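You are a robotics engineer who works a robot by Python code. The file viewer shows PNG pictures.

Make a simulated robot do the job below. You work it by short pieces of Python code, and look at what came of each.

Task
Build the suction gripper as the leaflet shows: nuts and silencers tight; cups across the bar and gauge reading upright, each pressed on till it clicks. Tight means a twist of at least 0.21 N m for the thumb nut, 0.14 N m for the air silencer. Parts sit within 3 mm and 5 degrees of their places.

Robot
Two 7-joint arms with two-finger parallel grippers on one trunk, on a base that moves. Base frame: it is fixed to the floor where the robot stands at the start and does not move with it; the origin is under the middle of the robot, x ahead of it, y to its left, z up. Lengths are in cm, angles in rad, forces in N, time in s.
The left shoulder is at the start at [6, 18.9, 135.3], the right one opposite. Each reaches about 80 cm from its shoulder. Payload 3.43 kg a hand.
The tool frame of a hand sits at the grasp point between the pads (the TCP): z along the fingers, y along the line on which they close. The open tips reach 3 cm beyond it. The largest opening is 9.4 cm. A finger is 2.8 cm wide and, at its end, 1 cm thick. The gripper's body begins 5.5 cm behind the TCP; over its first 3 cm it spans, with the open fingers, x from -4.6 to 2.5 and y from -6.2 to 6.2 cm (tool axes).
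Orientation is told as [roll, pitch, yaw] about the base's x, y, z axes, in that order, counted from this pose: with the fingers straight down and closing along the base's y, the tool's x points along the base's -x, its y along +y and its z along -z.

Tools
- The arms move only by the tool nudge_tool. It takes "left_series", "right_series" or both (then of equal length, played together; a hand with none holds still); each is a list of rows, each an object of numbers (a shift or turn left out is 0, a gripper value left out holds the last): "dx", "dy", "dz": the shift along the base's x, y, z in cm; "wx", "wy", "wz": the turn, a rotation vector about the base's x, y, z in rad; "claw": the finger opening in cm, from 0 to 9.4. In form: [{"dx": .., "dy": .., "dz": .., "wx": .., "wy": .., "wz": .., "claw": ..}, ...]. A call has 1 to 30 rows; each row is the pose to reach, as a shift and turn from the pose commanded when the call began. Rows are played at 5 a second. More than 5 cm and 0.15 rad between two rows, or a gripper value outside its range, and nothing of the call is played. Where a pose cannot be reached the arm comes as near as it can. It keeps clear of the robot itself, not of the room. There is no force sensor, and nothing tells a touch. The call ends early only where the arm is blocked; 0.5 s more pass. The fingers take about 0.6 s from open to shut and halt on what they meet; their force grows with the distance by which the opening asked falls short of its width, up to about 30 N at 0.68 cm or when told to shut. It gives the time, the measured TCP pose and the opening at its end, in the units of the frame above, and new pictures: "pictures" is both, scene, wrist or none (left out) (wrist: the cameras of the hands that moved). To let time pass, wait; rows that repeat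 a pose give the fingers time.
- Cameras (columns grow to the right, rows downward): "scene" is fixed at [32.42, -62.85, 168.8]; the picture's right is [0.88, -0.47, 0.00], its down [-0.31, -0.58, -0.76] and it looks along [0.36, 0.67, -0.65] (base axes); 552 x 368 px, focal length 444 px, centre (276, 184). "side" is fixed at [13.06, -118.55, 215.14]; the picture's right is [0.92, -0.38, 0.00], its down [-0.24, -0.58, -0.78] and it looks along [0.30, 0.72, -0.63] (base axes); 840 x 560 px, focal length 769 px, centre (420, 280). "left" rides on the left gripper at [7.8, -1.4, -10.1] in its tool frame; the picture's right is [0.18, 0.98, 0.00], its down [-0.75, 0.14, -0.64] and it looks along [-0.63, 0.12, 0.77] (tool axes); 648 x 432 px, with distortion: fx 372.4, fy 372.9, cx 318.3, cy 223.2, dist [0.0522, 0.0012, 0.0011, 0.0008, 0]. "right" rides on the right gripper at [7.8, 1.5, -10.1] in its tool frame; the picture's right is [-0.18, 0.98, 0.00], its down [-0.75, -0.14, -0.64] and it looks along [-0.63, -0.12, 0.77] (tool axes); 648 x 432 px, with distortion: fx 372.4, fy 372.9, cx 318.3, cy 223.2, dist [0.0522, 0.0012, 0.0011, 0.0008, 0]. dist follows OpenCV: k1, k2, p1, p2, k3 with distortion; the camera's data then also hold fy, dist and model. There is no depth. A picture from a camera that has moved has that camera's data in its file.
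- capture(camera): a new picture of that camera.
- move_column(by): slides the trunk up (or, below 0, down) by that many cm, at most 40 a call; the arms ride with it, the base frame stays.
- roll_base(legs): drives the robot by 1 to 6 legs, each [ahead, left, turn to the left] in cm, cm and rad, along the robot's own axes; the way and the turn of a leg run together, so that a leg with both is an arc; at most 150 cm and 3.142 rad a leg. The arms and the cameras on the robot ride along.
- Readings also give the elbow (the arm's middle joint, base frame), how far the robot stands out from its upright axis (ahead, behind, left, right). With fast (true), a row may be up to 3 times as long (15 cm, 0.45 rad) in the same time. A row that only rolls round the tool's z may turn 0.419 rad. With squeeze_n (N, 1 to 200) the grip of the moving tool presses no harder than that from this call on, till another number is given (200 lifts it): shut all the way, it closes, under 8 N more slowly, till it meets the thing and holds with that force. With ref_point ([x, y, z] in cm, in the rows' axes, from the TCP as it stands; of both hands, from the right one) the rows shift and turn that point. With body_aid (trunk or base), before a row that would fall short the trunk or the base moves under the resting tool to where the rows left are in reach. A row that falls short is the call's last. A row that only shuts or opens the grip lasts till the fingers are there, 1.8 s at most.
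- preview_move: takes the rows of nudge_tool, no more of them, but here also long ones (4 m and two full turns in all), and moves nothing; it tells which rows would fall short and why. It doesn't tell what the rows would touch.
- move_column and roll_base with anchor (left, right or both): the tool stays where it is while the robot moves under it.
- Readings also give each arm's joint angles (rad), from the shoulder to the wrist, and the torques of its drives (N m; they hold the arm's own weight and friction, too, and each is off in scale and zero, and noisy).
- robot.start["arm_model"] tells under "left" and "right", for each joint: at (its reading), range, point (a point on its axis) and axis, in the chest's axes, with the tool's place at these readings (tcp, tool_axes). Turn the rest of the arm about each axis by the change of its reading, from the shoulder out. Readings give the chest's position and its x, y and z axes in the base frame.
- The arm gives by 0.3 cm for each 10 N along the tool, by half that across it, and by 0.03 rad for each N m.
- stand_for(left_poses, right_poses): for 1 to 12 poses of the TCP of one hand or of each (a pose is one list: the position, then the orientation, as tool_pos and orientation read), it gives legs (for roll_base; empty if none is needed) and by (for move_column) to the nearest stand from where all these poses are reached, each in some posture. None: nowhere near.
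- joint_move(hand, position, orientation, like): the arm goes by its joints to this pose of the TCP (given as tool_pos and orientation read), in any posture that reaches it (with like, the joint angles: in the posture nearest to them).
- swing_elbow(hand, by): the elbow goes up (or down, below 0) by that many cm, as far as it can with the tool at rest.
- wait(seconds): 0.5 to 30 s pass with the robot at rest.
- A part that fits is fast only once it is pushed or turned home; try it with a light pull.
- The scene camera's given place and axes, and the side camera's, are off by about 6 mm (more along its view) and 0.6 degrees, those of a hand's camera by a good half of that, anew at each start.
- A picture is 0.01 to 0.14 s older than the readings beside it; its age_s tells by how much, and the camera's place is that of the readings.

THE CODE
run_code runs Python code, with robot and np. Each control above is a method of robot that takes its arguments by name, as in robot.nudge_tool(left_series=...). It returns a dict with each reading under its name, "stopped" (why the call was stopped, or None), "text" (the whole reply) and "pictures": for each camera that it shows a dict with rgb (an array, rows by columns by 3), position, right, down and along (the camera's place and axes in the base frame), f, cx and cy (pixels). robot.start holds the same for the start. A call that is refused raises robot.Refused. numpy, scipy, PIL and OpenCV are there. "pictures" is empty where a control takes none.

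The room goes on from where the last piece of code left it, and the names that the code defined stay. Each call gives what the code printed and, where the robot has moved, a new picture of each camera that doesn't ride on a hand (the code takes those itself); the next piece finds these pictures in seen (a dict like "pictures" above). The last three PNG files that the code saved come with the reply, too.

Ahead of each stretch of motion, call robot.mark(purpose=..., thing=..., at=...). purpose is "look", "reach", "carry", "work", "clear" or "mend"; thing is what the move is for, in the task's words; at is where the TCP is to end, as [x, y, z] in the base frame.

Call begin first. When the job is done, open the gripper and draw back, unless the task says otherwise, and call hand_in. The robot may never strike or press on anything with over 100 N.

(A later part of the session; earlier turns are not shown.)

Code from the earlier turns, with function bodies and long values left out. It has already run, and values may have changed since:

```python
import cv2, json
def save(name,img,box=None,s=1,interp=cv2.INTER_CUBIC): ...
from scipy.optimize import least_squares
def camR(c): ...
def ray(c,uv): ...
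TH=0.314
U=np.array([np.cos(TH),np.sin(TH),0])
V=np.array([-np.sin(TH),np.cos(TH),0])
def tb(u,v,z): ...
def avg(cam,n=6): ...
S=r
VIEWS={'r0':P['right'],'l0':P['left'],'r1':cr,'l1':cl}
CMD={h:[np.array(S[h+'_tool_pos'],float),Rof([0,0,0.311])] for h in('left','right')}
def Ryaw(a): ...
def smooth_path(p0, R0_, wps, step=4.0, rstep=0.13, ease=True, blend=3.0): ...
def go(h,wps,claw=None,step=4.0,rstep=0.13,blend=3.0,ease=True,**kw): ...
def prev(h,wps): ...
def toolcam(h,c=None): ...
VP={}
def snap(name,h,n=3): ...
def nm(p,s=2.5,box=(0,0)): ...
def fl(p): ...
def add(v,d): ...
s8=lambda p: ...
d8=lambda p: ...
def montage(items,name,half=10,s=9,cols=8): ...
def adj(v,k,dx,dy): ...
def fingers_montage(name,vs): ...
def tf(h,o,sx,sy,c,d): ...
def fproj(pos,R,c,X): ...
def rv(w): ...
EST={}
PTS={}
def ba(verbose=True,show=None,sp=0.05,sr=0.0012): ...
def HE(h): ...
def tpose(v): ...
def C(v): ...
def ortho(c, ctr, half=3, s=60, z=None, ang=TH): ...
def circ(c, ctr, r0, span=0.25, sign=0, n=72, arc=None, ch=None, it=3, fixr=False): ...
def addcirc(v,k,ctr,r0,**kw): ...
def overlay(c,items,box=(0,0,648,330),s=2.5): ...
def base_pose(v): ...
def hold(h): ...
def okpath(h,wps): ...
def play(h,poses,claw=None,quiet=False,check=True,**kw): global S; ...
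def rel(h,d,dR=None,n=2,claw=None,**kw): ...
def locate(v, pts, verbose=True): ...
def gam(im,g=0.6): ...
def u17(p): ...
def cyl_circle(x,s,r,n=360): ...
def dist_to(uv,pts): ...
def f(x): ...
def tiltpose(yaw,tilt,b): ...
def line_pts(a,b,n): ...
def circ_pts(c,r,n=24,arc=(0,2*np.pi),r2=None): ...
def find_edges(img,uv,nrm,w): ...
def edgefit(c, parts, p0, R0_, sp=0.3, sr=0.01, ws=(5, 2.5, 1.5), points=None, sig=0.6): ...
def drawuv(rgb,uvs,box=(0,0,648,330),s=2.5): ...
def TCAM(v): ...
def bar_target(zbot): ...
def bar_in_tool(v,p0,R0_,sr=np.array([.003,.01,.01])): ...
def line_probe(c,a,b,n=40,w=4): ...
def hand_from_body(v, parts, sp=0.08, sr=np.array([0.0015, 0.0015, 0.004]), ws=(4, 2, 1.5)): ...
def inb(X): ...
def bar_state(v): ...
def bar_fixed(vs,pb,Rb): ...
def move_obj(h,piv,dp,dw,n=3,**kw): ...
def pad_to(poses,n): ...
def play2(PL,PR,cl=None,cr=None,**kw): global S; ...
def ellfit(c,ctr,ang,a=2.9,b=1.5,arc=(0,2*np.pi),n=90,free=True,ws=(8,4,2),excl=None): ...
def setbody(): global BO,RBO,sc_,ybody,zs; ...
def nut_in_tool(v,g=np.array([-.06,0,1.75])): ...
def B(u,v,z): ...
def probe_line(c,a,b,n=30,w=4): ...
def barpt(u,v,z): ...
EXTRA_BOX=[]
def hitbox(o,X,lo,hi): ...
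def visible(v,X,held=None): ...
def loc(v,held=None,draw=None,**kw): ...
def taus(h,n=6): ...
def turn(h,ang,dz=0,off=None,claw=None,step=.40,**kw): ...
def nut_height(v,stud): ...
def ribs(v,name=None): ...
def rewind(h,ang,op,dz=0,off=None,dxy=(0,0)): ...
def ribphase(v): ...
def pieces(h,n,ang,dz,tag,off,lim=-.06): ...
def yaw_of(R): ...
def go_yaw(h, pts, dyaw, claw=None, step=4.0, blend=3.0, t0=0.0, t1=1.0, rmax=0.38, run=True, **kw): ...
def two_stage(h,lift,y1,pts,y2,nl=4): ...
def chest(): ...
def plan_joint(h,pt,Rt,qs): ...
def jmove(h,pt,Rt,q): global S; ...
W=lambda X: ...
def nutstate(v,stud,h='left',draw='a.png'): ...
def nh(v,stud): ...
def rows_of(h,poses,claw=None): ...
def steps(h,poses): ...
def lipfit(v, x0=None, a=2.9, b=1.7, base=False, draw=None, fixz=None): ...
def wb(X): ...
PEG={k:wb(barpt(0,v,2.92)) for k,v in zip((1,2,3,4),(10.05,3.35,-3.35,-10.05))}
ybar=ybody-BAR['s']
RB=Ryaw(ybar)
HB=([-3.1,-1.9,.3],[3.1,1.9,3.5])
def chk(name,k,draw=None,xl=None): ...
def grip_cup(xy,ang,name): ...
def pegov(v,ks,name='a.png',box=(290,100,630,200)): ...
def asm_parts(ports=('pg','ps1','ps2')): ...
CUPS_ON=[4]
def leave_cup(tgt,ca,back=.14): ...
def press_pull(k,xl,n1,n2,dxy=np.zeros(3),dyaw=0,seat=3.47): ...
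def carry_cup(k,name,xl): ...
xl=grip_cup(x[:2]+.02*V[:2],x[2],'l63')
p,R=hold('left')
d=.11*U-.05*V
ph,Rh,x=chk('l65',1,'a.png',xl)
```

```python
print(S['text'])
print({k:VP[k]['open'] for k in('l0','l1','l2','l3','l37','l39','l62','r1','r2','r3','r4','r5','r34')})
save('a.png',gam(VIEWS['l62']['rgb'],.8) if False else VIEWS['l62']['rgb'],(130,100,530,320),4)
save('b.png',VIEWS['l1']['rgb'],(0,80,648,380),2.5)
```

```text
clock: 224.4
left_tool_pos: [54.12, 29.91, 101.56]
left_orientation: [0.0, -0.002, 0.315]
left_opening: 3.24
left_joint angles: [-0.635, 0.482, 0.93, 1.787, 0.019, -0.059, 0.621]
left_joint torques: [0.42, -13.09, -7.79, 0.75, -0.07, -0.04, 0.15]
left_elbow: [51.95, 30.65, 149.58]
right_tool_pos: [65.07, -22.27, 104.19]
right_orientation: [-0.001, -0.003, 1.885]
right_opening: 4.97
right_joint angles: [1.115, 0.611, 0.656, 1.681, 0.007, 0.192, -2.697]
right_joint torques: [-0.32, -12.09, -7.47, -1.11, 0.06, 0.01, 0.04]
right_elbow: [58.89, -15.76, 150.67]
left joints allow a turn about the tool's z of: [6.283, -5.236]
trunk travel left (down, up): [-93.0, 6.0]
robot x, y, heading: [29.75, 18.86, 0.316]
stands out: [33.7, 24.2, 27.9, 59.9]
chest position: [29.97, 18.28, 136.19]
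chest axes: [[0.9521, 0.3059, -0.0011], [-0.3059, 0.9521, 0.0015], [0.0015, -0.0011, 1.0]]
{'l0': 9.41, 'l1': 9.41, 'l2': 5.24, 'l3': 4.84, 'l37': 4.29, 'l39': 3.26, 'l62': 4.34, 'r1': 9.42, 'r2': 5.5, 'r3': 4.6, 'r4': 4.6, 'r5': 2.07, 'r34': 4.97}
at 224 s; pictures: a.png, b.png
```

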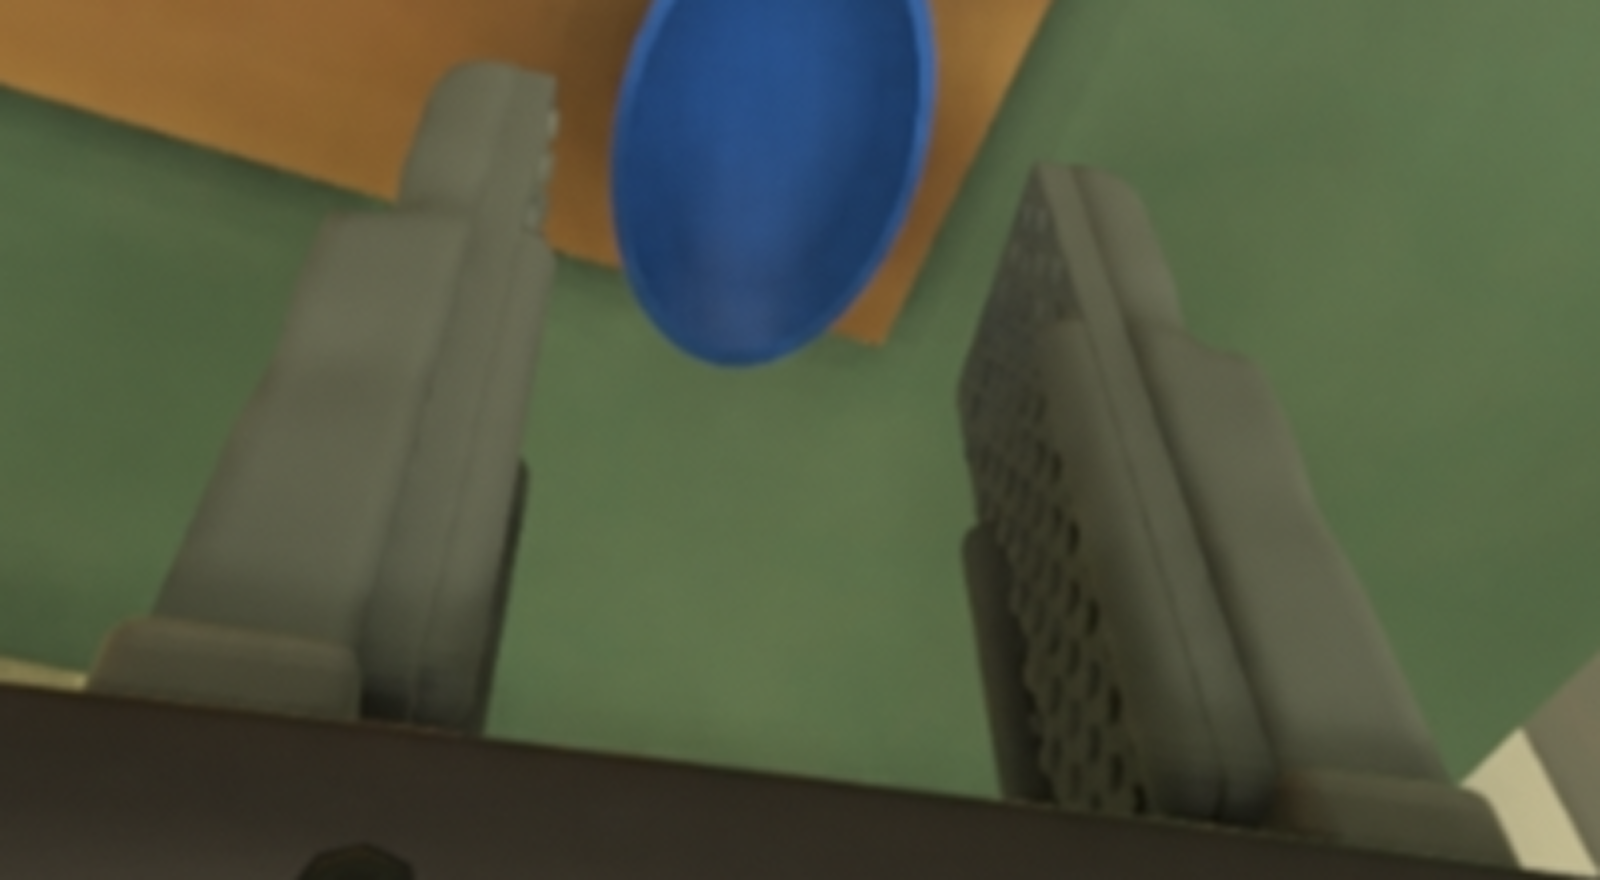

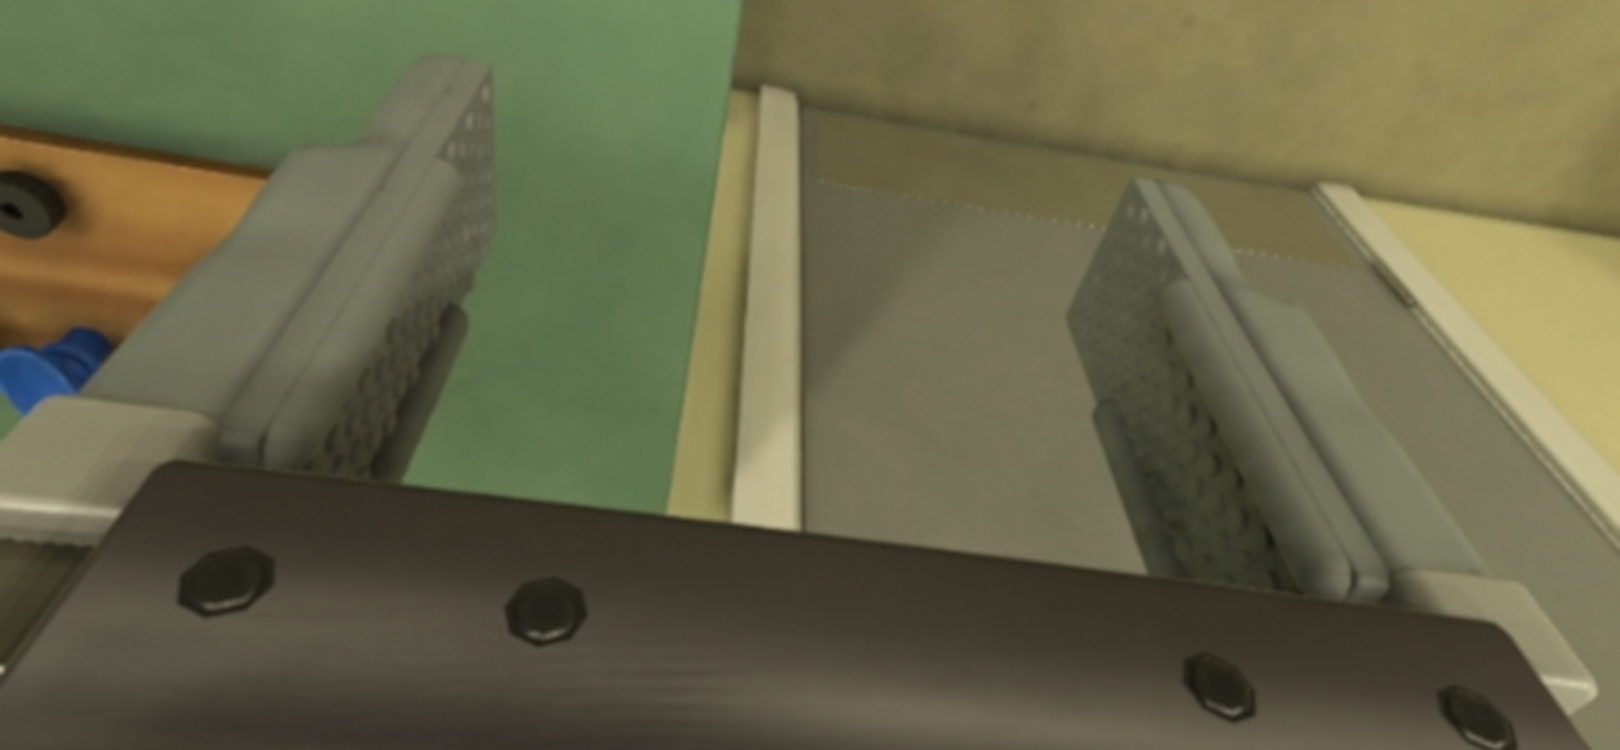

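```python
t=HE('left');tR=camR(t)
fa=lambda p:(np.array(p)+.5)/4-.5+[130,100]
fb=lambda p:(np.array(p)+.5)/2.5-.5+[0,80]
FP=dict(step=[(327,217),(1250,357),(290,152),(1298,307)],kink=[(255,390),(1318,515),(228,240),(1360,405)],base=[(153,613),(1455,782),(75,397),(1487,575)],block=[(120,622),(1485,795),(45,400),(1520,582)],tipin=[(555,75),(1040,163),(490,68),(1135,178)],tipout=[(440,80),(1135,190),(415,62),(1190,190)])
for k,P in FP.items():
    uv=np.array([fa(P[0]),fa(P[1]),fb(P[2]),fb(P[3])])
    f=lambda x:(fproj(t['position'],tR,t,np.array([[x[0],s*(o/2+x[1]),x[2]] for o,s in((4.34,-1),(4.34,1),(9.41,-1),(9.41,1))]))-uv).ravel()
    s=least_squares(f,[1,1,0]);print(k,np.round(s.x,2),np.round(s.fun,1))
th=np.linspace(0,2*np.pi,720)
for pk in('ps1','pg','ps2'):
    q=inb(PTS[pk]);print(pk,np.round(q,2),[round(float(np.min(np.hypot(inb(PEG[k])[0]+2.9*np.cos(th)-q[0],inb(PEG[k])[1]+1.7*np.sin(th)-q[1]))),2) for k in(1,2,3,4)])
```

```text
step [1.36 1.51 0.01] [-0.8 -0.1  2.3  2.5  3.4 -1.9  0.2  0.4]
kink [ 1.21  1.54 -1.74] [ 1.4 -5.   0.3  2.8 -0.7  0.8 -1.   1.7]
base [ 1.4   1.5  -4.21] [-1.1  0.8 -0.6  0.4  1.4 -0.9  1.2 -0.1]
block [ 1.53  1.57 -4.39] [-0.1  0.1  0.9  0.5  0.9 -1.1 -0.2  0.9]
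tipin [1.42 0.09 2.84] [-0.   0.8 -0.4 -0.1 -0.3 -1.  -0.   0.3]
tipout [1.22 1.12 2.98] [ 0.  -2.2 -0.4  0.5  0.5 -0.4  0.   2.3]
ps1 [-6.4   9.   -1.23] [3.51, 6.18, 11.99, 18.33]
pg [-6.39  0.01 -1.23] [9.74, 4.5, 4.61, 9.92]
ps2 [-6.39 -9.   -1.23] [18.16, 11.84, 6.09, 3.63]
at 224 s; pictures: none, as the robot has not moved
```

```python
p,R=hold('left');p=p-[0,0,.14];park=tb(27,32,108)
robot.mark(purpose='clear',thing='cup',at=[float(a) for a in park])
P1=[(p,R),(p,R),(p+U*.3+[0,0,.4],R),(p+U*1.2+[0,0,1.4],R)]
P2=smooth_path(P1[-1][0],R,[(p+U*4+[0,0,4.6],R),(park,R)],step=4.0,blend=2)
print(steps('left',P1+P2))
play('left',P1+P2,4.4)
CUPS_ON.append(1);EXTRA_BOX.append(([-3.1,10-1.9,1.8],[3.1,10+1.9,5.6]))
Rn=Ryaw(TH)
print(robot.stand_for(right_poses=[list(map(float,np.r_[PTS[k][:2],z,0,0,TH+a])) for k in('ps1','ps2') for z in(99.2,103) for a in(0,1.57,3.1)])['text'])
```

```text
[(0.14, 0.0), (0.0, 0.0), (0.5, 0.0), (1.35, 0.0), (1.72, 0.0), (2.84, 0.0), (3.3, 0.0), (3.5, 0.0), (3.4, 0.0), (3.5, 0.0), (3.4, 0.0), (2.6, 0.0), (1.2, 0.0)]
left t 227.5 pos [ 55.34  53.06 107.98] err [-0.06 -0.01 -0.02] rerr [-1. -0. -1.] open 4.45 stop None
   q [0.22, 0.375, 0.75, 1.852, 0.009, 0.164, -0.223] tau [0.11, -11.19, -7.55, -0.55, 0.05, -0.21, 0.05]
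legs: []
by: 0.0
at 227 s; pictures: scene, side
```

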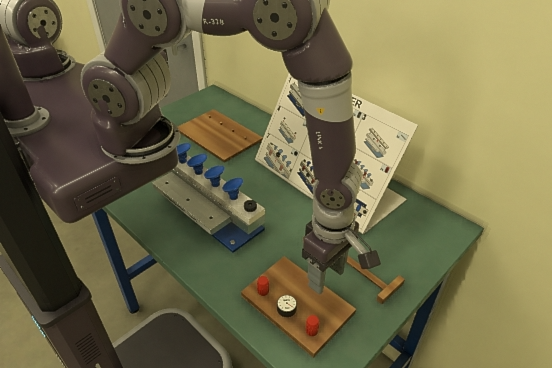

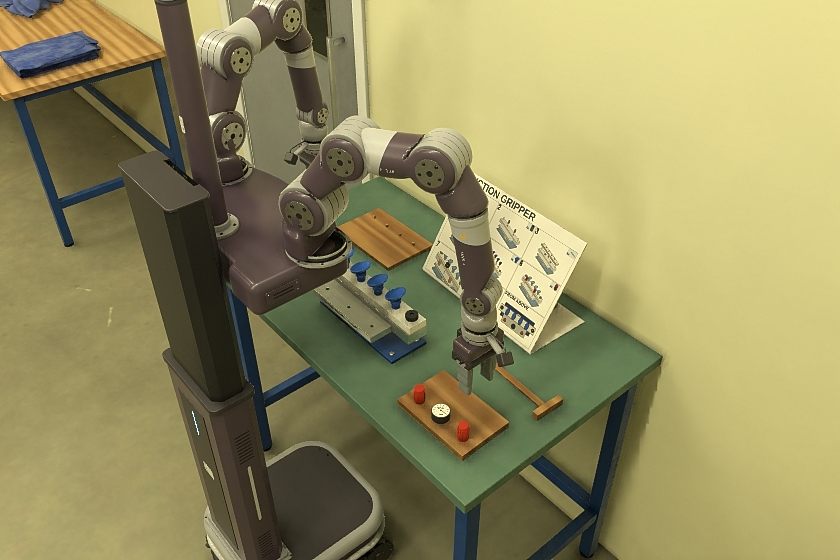

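```python
p,R=hold('right')
for k,q1 in(('ps2',-.2),('ps1',-.97),('pg',-.7)):
    y0=TH-q1+2.85
    P=[(tb(12,-28,102),Ryaw(TH+1.57)),(np.r_[PTS[k][:2],102.5]-V*4,Ryaw(y0)),(np.r_[PTS[k][:2],102.5],Ryaw(y0)),(np.r_[PTS[k][:2],99.5],Ryaw(y0))]+[(np.r_[PTS[k][:2],99.5],Ryaw(y0-a)) for a in np.linspace(.4,5.7,14)]
    print(k,okpath('right',P))
```

```text
ps2 (True, 'every row is in reach')
ps1 (True, 'every row is in reach')
pg (True, 'every row is in reach')
at 227 s; pictures: scene, side
```

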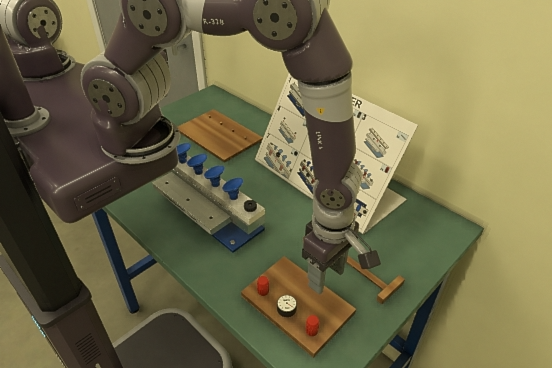

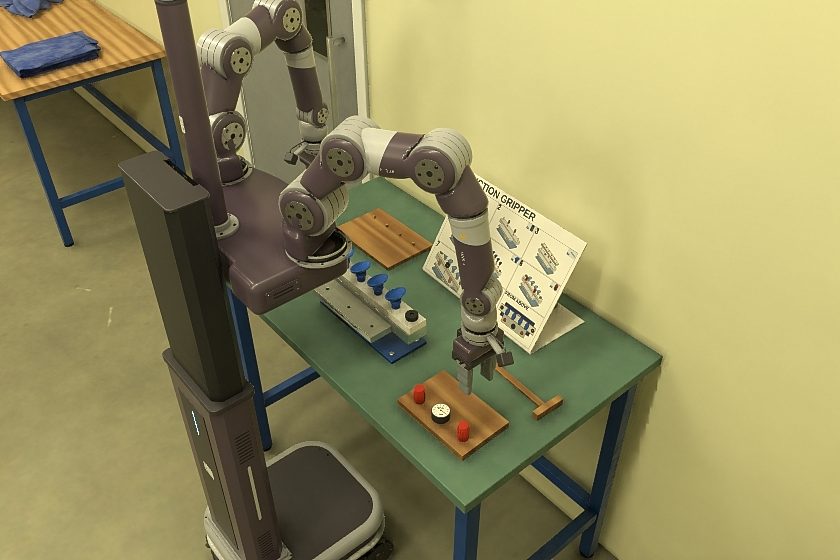

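```python
robot.mark(purpose='reach',thing='air silencer',at=[float(a) for a in PTS['sil1']+[0,0,1.3]])
S0=S
r=robot.roll_base(legs=[[-18,0,0]],anchor='right');S=r
print(r['text'])
c=avg('right',3);save('a.png',c['rgb'],None,2)
```

```text
clock: 231.6
left_tool_pos: [38.38, 47.4, 107.99]
left_orientation: [0.003, 0.0, 0.309]
left_opening: 4.45
left_joint angles: [0.218, 0.374, 0.75, 1.854, -0.003, 0.161, -0.211]
left_joint torques: [0.42, -10.76, -7.25, -0.25, 0.02, -0.17, 0.09]
left_elbow: [31.2, 43.63, 154.57]
right_tool_pos: [64.96, -22.55, 104.08]
right_orientation: [0.0, 0.0, 1.882]
right_opening: 4.97
right_joint angles: [0.747, 0.887, 0.449, 1.292, 0.003, 0.513, -2.325]
right_joint torques: [-0.4, -15.11, -8.54, -3.23, 0.1, -0.08, -0.01]
right_elbow: [49.86, -15.55, 146.34]
trunk travel left (down, up): [-93.4, 5.6]
robot x, y, heading: [12.56, 12.71, 0.313]
stands out: [44.5, 25.2, 30.0, 59.9]
chest position: [12.78, 12.86, 136.19]
chest axes: [[0.9534, 0.3016, -0.0012], [-0.3016, 0.9534, 0.0008], [0.0014, -0.0004, 1.0]]
at 232 s; pictures: scene, side, a.png
```

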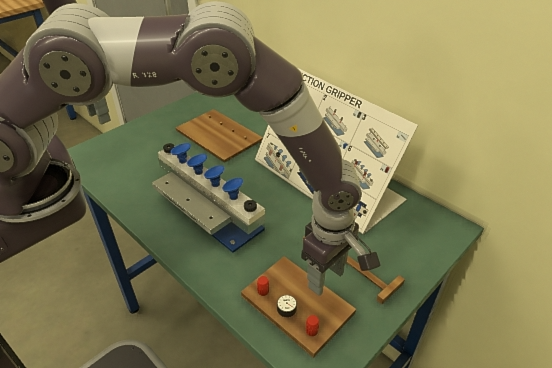

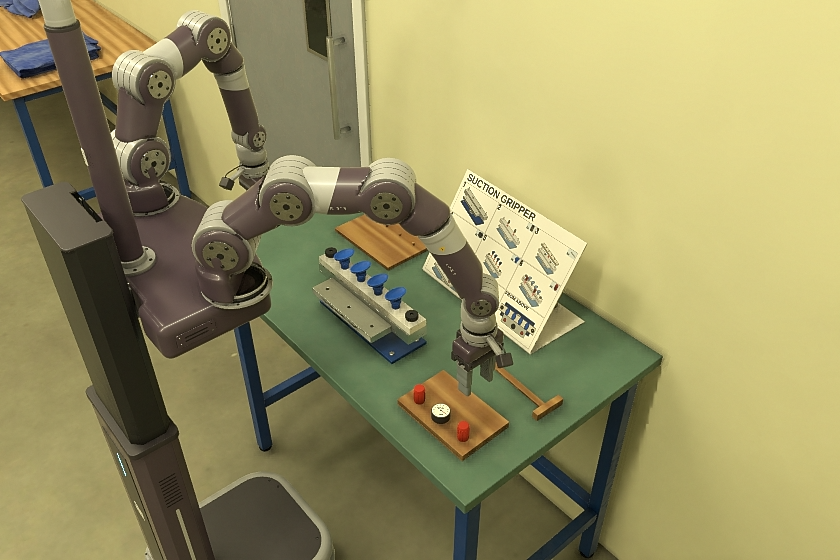

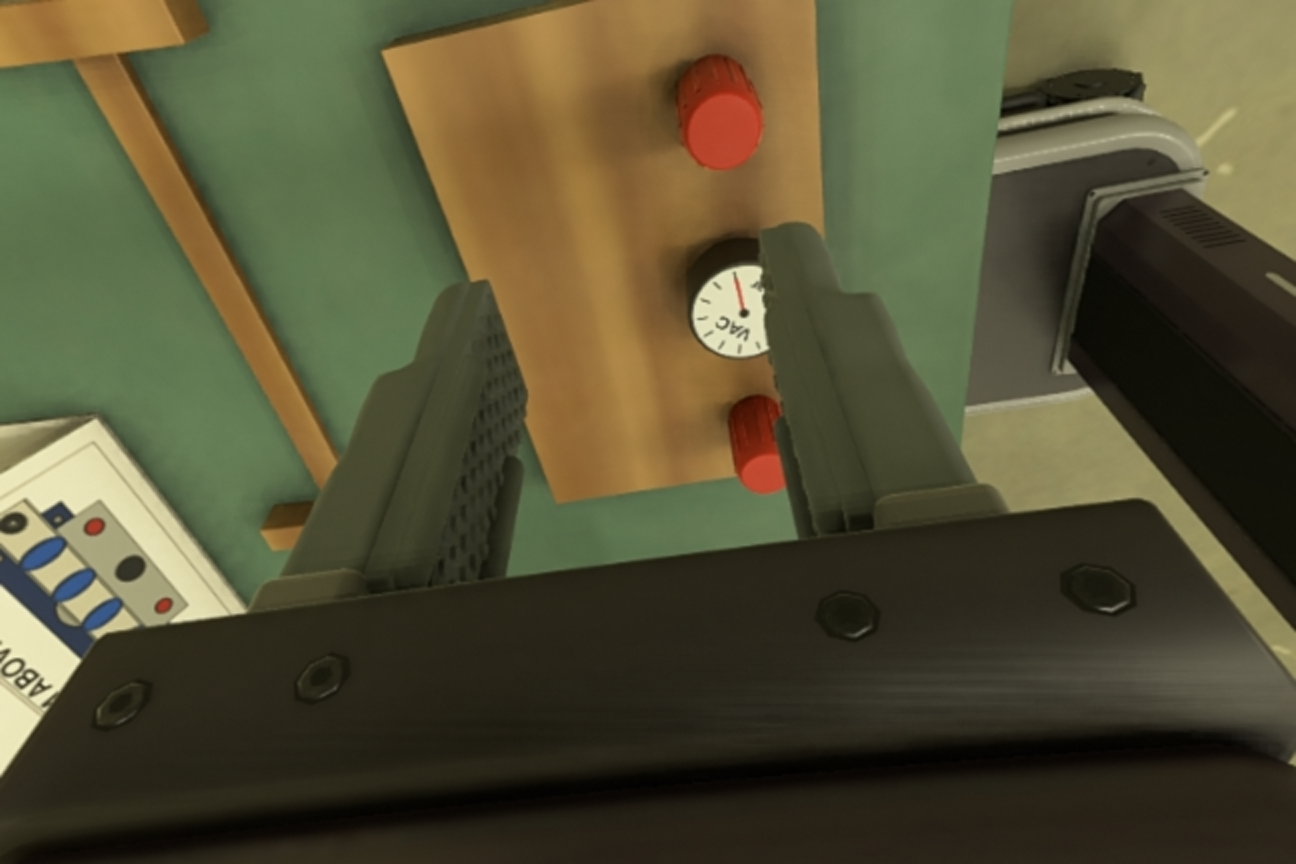

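```python
t_=toolcam('right');Rt=camR(c)@camR(t_).T;pt=c['position']-Rt@t_['position'];print(pt,yaw_of(Rt))
CMD['right']=[np.array([65.0,-22.45,104.03]),Ryaw(1.882)]
CMD['left']=[np.array([38.38,47.4,108.]),Ryaw(.309)]
snap('r35','right');VP['r35']['cmd']=None
print(circ(C('r35'),PTS['sil2'],1.07,span=.3,sign=-1),PTS['sil2'])
p,R=hold('right');tg=np.r_[PTS['sil1'][:2],95.6]
poses=go_yaw('right',[tg-V*2+[0,0,2.5],tg],TH+2.2-yaw_of(R),step=3.2,blend=3,t0=0,t1=.9,run=False);print(steps('right',poses))
play('right',poses,4.0)
c=snap('r36','right')
ctr,r_,e=circ(C('r36'),PTS['sil1'],1.07,span=.3,sign=-1);print(ctr,r_,e)
save('a.png',overlay(C('r36'),[(ctr,r_,(0,255,255))]))
```

```text
[ 64.79 -22.46 103.94] 1.8817586334134635
r35 cam-derived TCP [ 64.79 -22.46 103.94] minus cmd [-0.21 -0.01 -0.09] [ 0.5 -0.5 -0.2]
(array([ 62.31, -23.25,  90.73]), np.float64(1.0403718116665446), 0.008295727814342402) [ 62.19 -23.09  90.73]
[(1.51, 0.077), (3.11, 0.103), (3.01, 0.117), (3.11, 0.119), (2.95, 0.109), (2.24, 0.086), (1.1, 0.02)]
right t 233.5 pos [57.6  -9.85 95.69] err [-0.09 -0.01  0.09] rerr [ 5.  1. -1.] open 3.99 stop None
   q [0.504, 0.88, 0.689, 1.489, 0.042, 0.084, -2.754] tau [0.53, -13.02, -6.56, -1.39, 0.07, 0.07, 0.09]
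r36 cam-derived TCP [57.52 -9.76 95.41] minus cmd [-0.17  0.08 -0.19] [ 2.7 -0.2  1.4]
[57.89 -9.88 90.73] 1.0320611143800964 0.004453228992977509
at 233 s; pictures: scene, side, a.png
```

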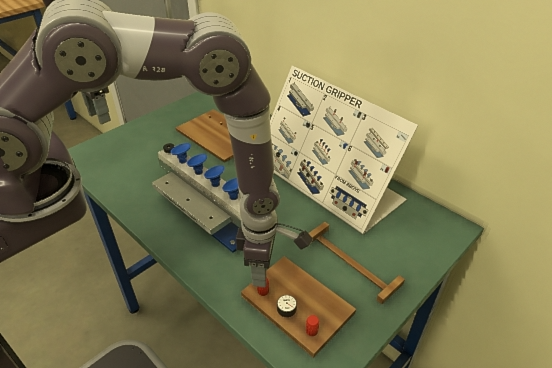

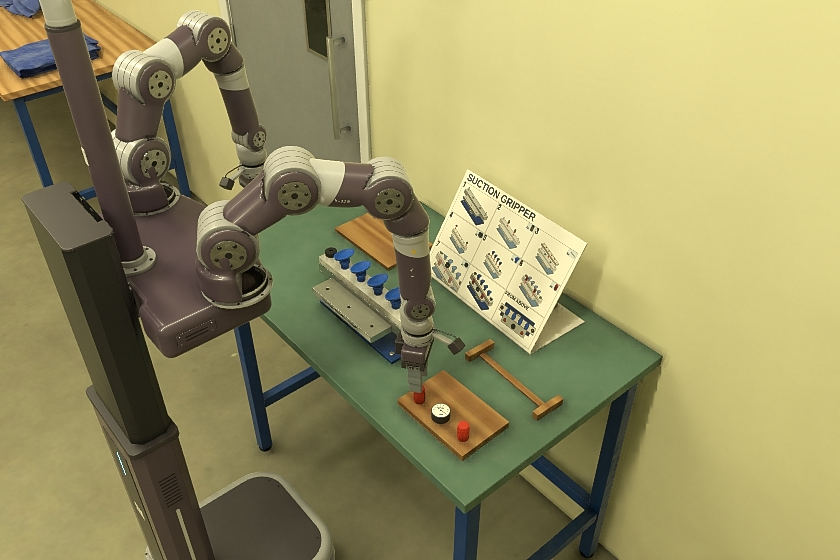

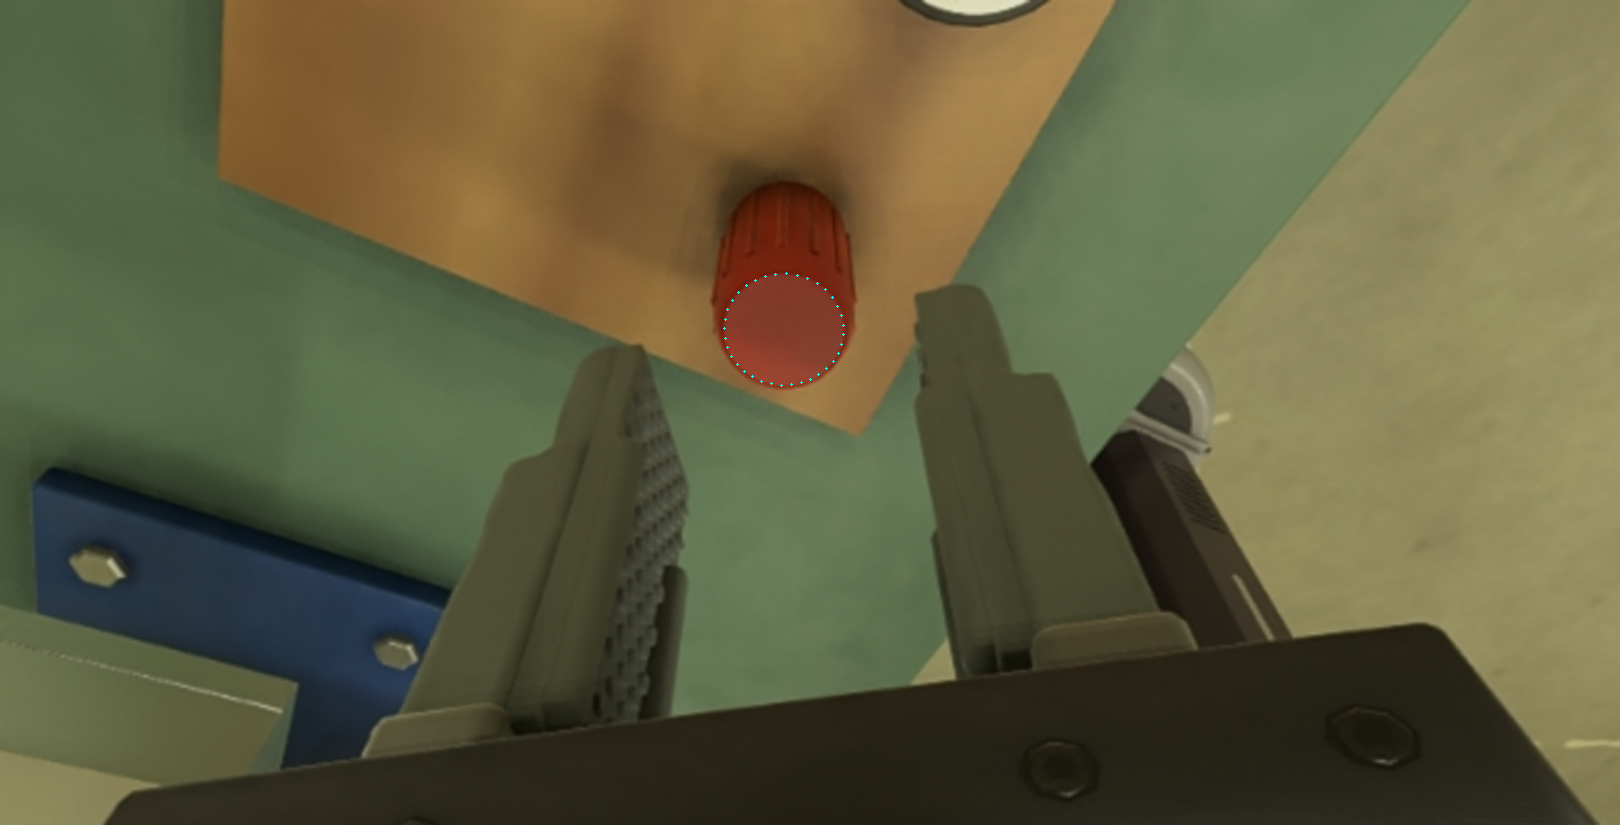

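```python
def in_tool(v,X):
    p,R=tpose(v);return R.T@(np.array(X)-p)
print(in_tool('r36',ctr))
CMD['right'][0]=CMD['right'][0]+[-.12,0.02,0]
p,R=hold('right');G=np.r_[ctr[:2],92.05]
play('right',[(p+(G-p)*np.array([s,s,t]),R) for s,t in((.7,.25),(1,.6),(1,.87),(1,1))],4.0)
c=snap('r37','right')
for z in(90.6,90.73,90.86):
    a=circ(C('r37'),np.r_[ctr[:2],z],1.04,span=.25,sign=-1);b=circ(C('r36'),np.r_[ctr[:2],z],1.04,span=.25,sign=-1)
    print(z,a,b,in_tool('r37',a[0]))
save('a.png',overlay(C('r37'),[(a[0],a[1],(0,255,255))]))
```

```text
[ 0.28 -0.11  4.84]
right t 234.7 pos [57.9  -9.97 92.12] err [ 0.01 -0.09  0.07] rerr [ 5.  1. -1.] open 3.99 stop None
   q [0.504, 1.004, 0.682, 1.381, 0.056, 0.073, -2.766] tau [-0.49, -13.46, -6.1, -0.79, 0.14, -0.06, 0.1]
r37 cam-derived TCP [57.91 -9.78 92.09] minus cmd [0.02 0.09 0.04] [ 2.7  0.3 -0.8]
90.6 (array([57.77, -9.81, 90.6 ]), np.float64(1.0461826196217454), 0.004967012998357334) (array([57.85, -9.83, 90.6 ]), np.float64(1.041301105554577), 0.004584011090113416) [-0.15  0.03  1.49]
90.73 (array([57.82, -9.87, 90.73]), np.float64(1.0343908861341604), 0.00474498667483958) (array([57.89, -9.88, 90.73]), np.float64(1.032522044685985), 0.004712579411007556) [-0.06  0.04  1.36]
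90.86 (array([57.88, -9.93, 90.86]), np.float64(1.0225991655513786), 0.00504716117180859) (array([57.93, -9.92, 90.86]), np.float64(1.0229982936500162), 0.00469801072007725) [0.02 0.06 1.23]
at 235 s; pictures: scene, side, a.png
```

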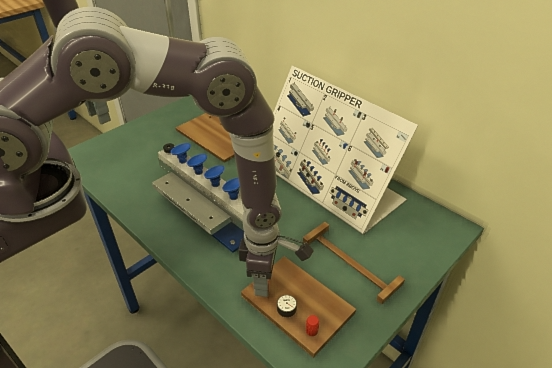

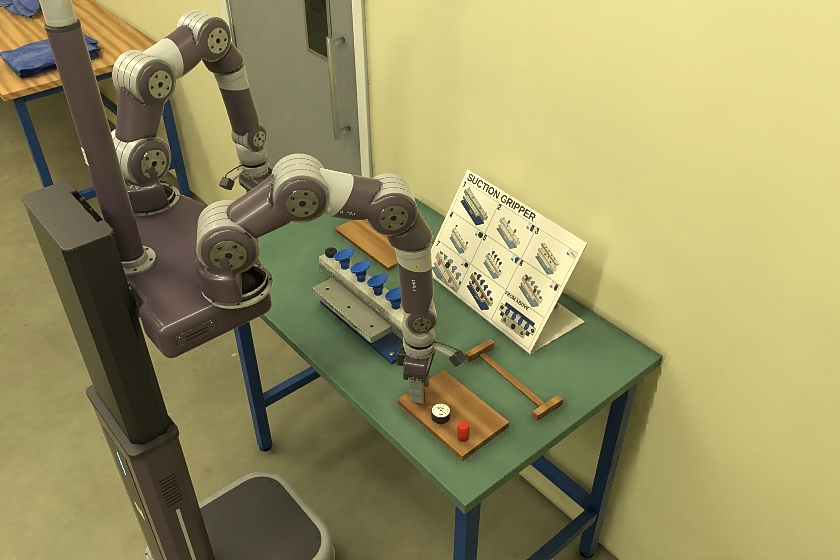

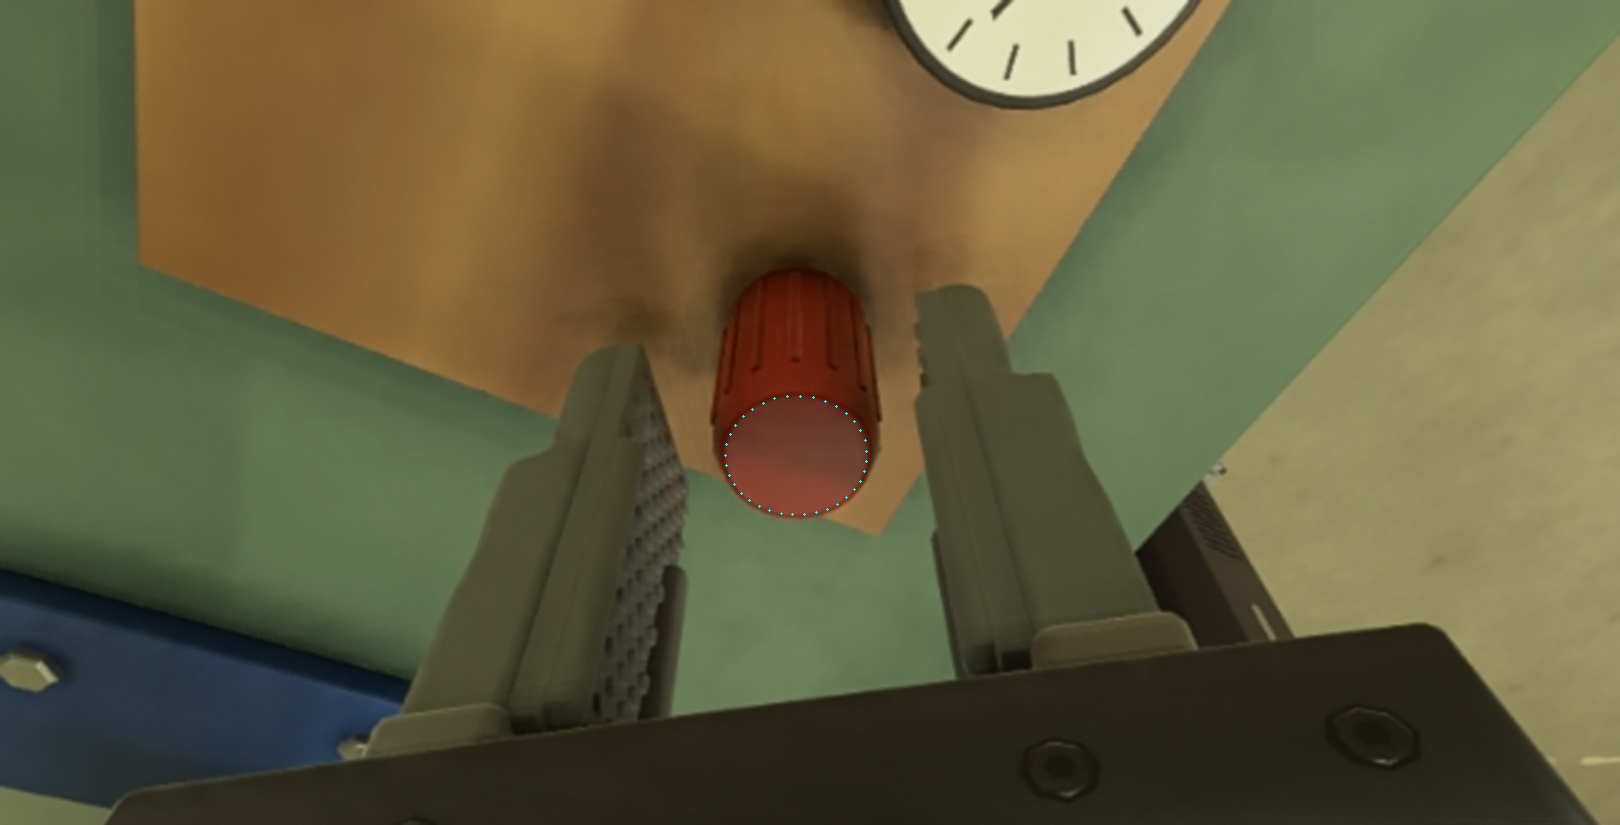

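```python
from scipy.ndimage import gaussian_filter, map_coordinates
def relpose(va,vb,z,poly,mask=None):
    # refine pose of vb against va by the texture and edges of a plane
    ca=C(va);g=lambda v:gaussian_filter(VIEWS[v]['rgb'].astype(float),(1,1,0))
    Ia,Ib=g(va),g(vb);m=np.zeros((432,648),np.uint8)
    for P in poly: cv2.fillPoly(m,[np.array(P,np.int32)],1)
    ys,xs=np.nonzero(m[::2,::2]);uvb=np.stack([xs,ys],1)*2.
    t=TCAM(vb);p0,R0_=tpose(vb);dirs=np.array([ray(t,u)[1] for u in uvb]);B=Ib[(uvb[:,1]).astype(int),(uvb[:,0]).astype(int)]
    def f(d):
        R=rv(d[3:6])@R0_;o=p0+d[:3]+R@t['position'];D=dirs@R.T;X=o+D*((z-o[2])/D[:,2])[:,None]
        uv=fproj(ca['position'],camR(ca),ca,X);A=np.stack([map_coordinates(Ia[...,k],[uv[:,1],uv[:,0]],order=1,mode='nearest') for k in range(3)],1)
        ca_=(A[:,0]-A[:,1])/(A.sum(1)+20);cb_=(B[:,0]-B[:,1])/(B.sum(1)+20)
        return np.r_[(ca_-cb_)/.01,d[3:6]/.001*3]
    s=least_squares(f,np.zeros(6),loss='soft_l1',x_scale=[.1,.1,.1,.002,.002,.002],diff_step=None);return s.x
poly=[[(40,0),(70,0),(70,100),(230,150),(235,170),(40,115)],[(400,95),(470,25),(490,40),(415,125)]]
d=relpose('r36','r37',86.77,poly);print(d)
keep=EST.get('v_r37');EST['v_r37']=d
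for z in(90.6,90.73,90.86):
    a=circ(C('r37'),np.r_[ctr[:2],z],1.04,span=.25,sign=-1);b=circ(C('r36'),np.r_[ctr[:2],z],1.04,span=.25,sign=-1)
    print(z,np.round(a[0]-b[0],3),round(a[1]-b[1],4),np.round(in_tool('r37',a[0]),3))
play('right',[hold('right')],0,squeeze_n=14)
c=snap('r38','right');save('a.png',c['rgb'],(220,80,430,260),5)
```

```text
[ 0.06  0.    0.02 -0.    0.    0.  ]
90.6 [-0.03  0.03  0.  ] 0.0061 [-0.16  0.03  1.5 ]
90.73 [-0.01  0.01  0.  ] 0.0032 [-0.07  0.04  1.37]
90.86 [ 0. -0.  0.] 0.0009 [0.01 0.06 1.24]
right t 236.1 pos [57.84 -9.87 92.15] err [-0.05  0.01  0.1 ] rerr [ 1.  2. -2.] open 2.38 stop None
   q [0.499, 1.005, 0.675, 1.384, 0.012, 0.075, -2.719] tau [-0.21, -13.5, -6.63, -0.94, 0.08, -0.22, 0.05]
r38 cam-derived TCP [57.88 -9.81 92.13] minus cmd [-0.01  0.06  0.08] [ 0.6  2.2 -0.9]
at 236 s; pictures: scene, side, a.png
```

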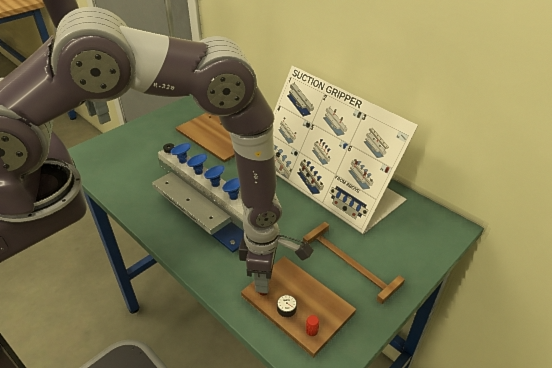

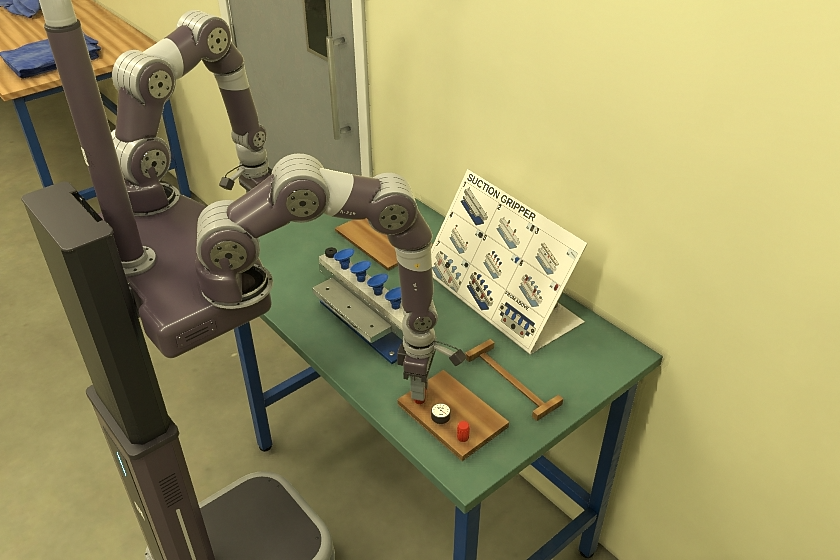

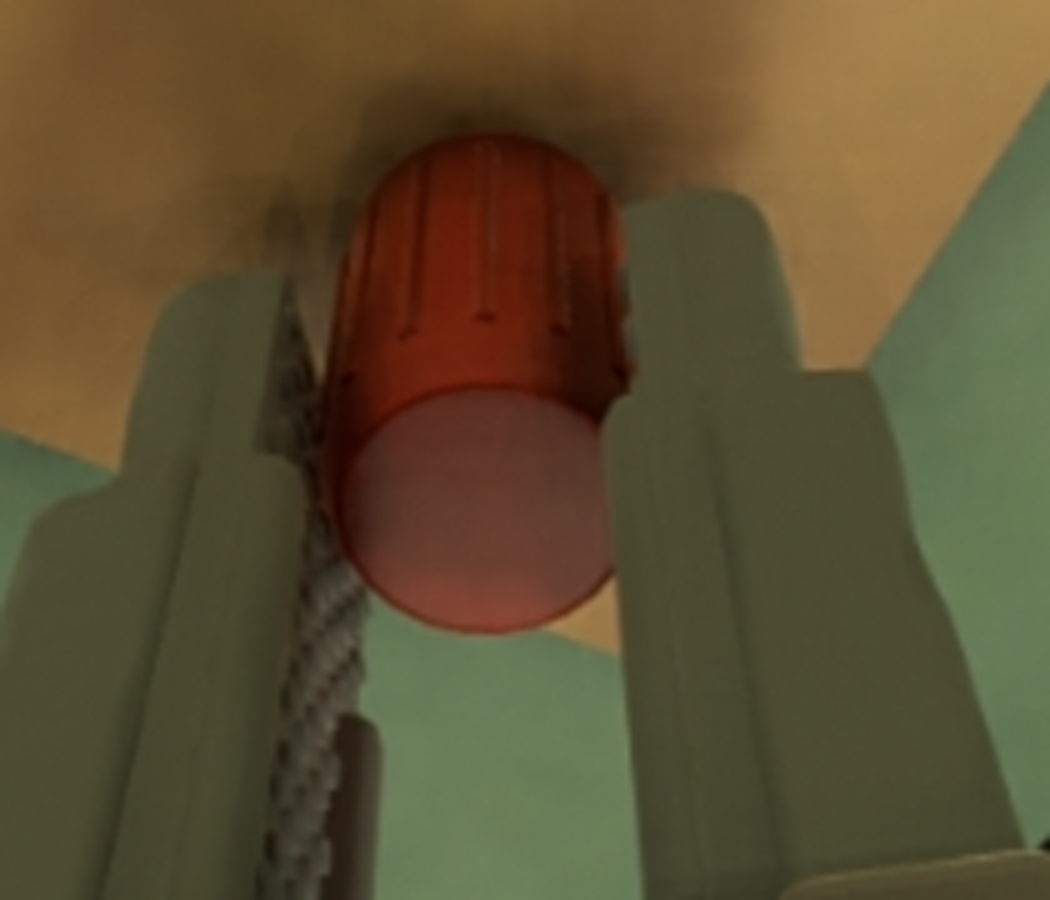

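```python
p,R=hold('right');hv=np.r_[PTS['ps1'][:2],101.6]+[.12,-.08,0]
YS1=TH+.58+2.85
poses=go_yaw('right',[p+[0,0,6],tb(9.5,-19,102.3),tb(9.8,5,102.5),hv],YS1-(TH+2.2),step=4.0,blend=3,t0=.12,t1=.97,run=False);print(steps('right',poses))
robot.mark(purpose='carry',thing='air silencer',at=[float(a) for a in np.r_[PTS['ps1'][:2],99.6]])
play('right',poses)
c=snap('r39','right');save('a.png',c['rgb'],None,2)
sc=avg('scene',6);save('b.png',sc['rgb'],(120,110,240,230),8)
sd=avg('side',6);save('c.png',sd['rgb'],(290,220,400,330),8)
```

```text
[(2.0, 0.0), (3.54, 0.032), (3.51, 0.087), (4.02, 0.105), (3.83, 0.119), (3.98, 0.128), (3.9, 0.133), (3.9, 0.133), (4.0, 0.129), (3.9, 0.121), (3.87, 0.108), (2.87, 0.091), (1.41, 0.045)]
right t 239.3 pos [ 48.47  27.26 101.87] err [-0.07  0.15  0.27] rerr [-4.  4. -4.] open 2.38 stop None
   q [-0.592, 0.764, 0.604, 1.456, 0.002, 0.321, -2.845] tau [-0.39, -12.76, -8.04, -2.43, 0.02, 0.04, 0.09]
r39 cam-derived TCP [ 48.46  27.38 101.68] minus cmd [-0.09  0.27  0.08] [-2.9  4.2 -0.8]
at 239 s; pictures: scene, side, a.png, b.png, c.png
```

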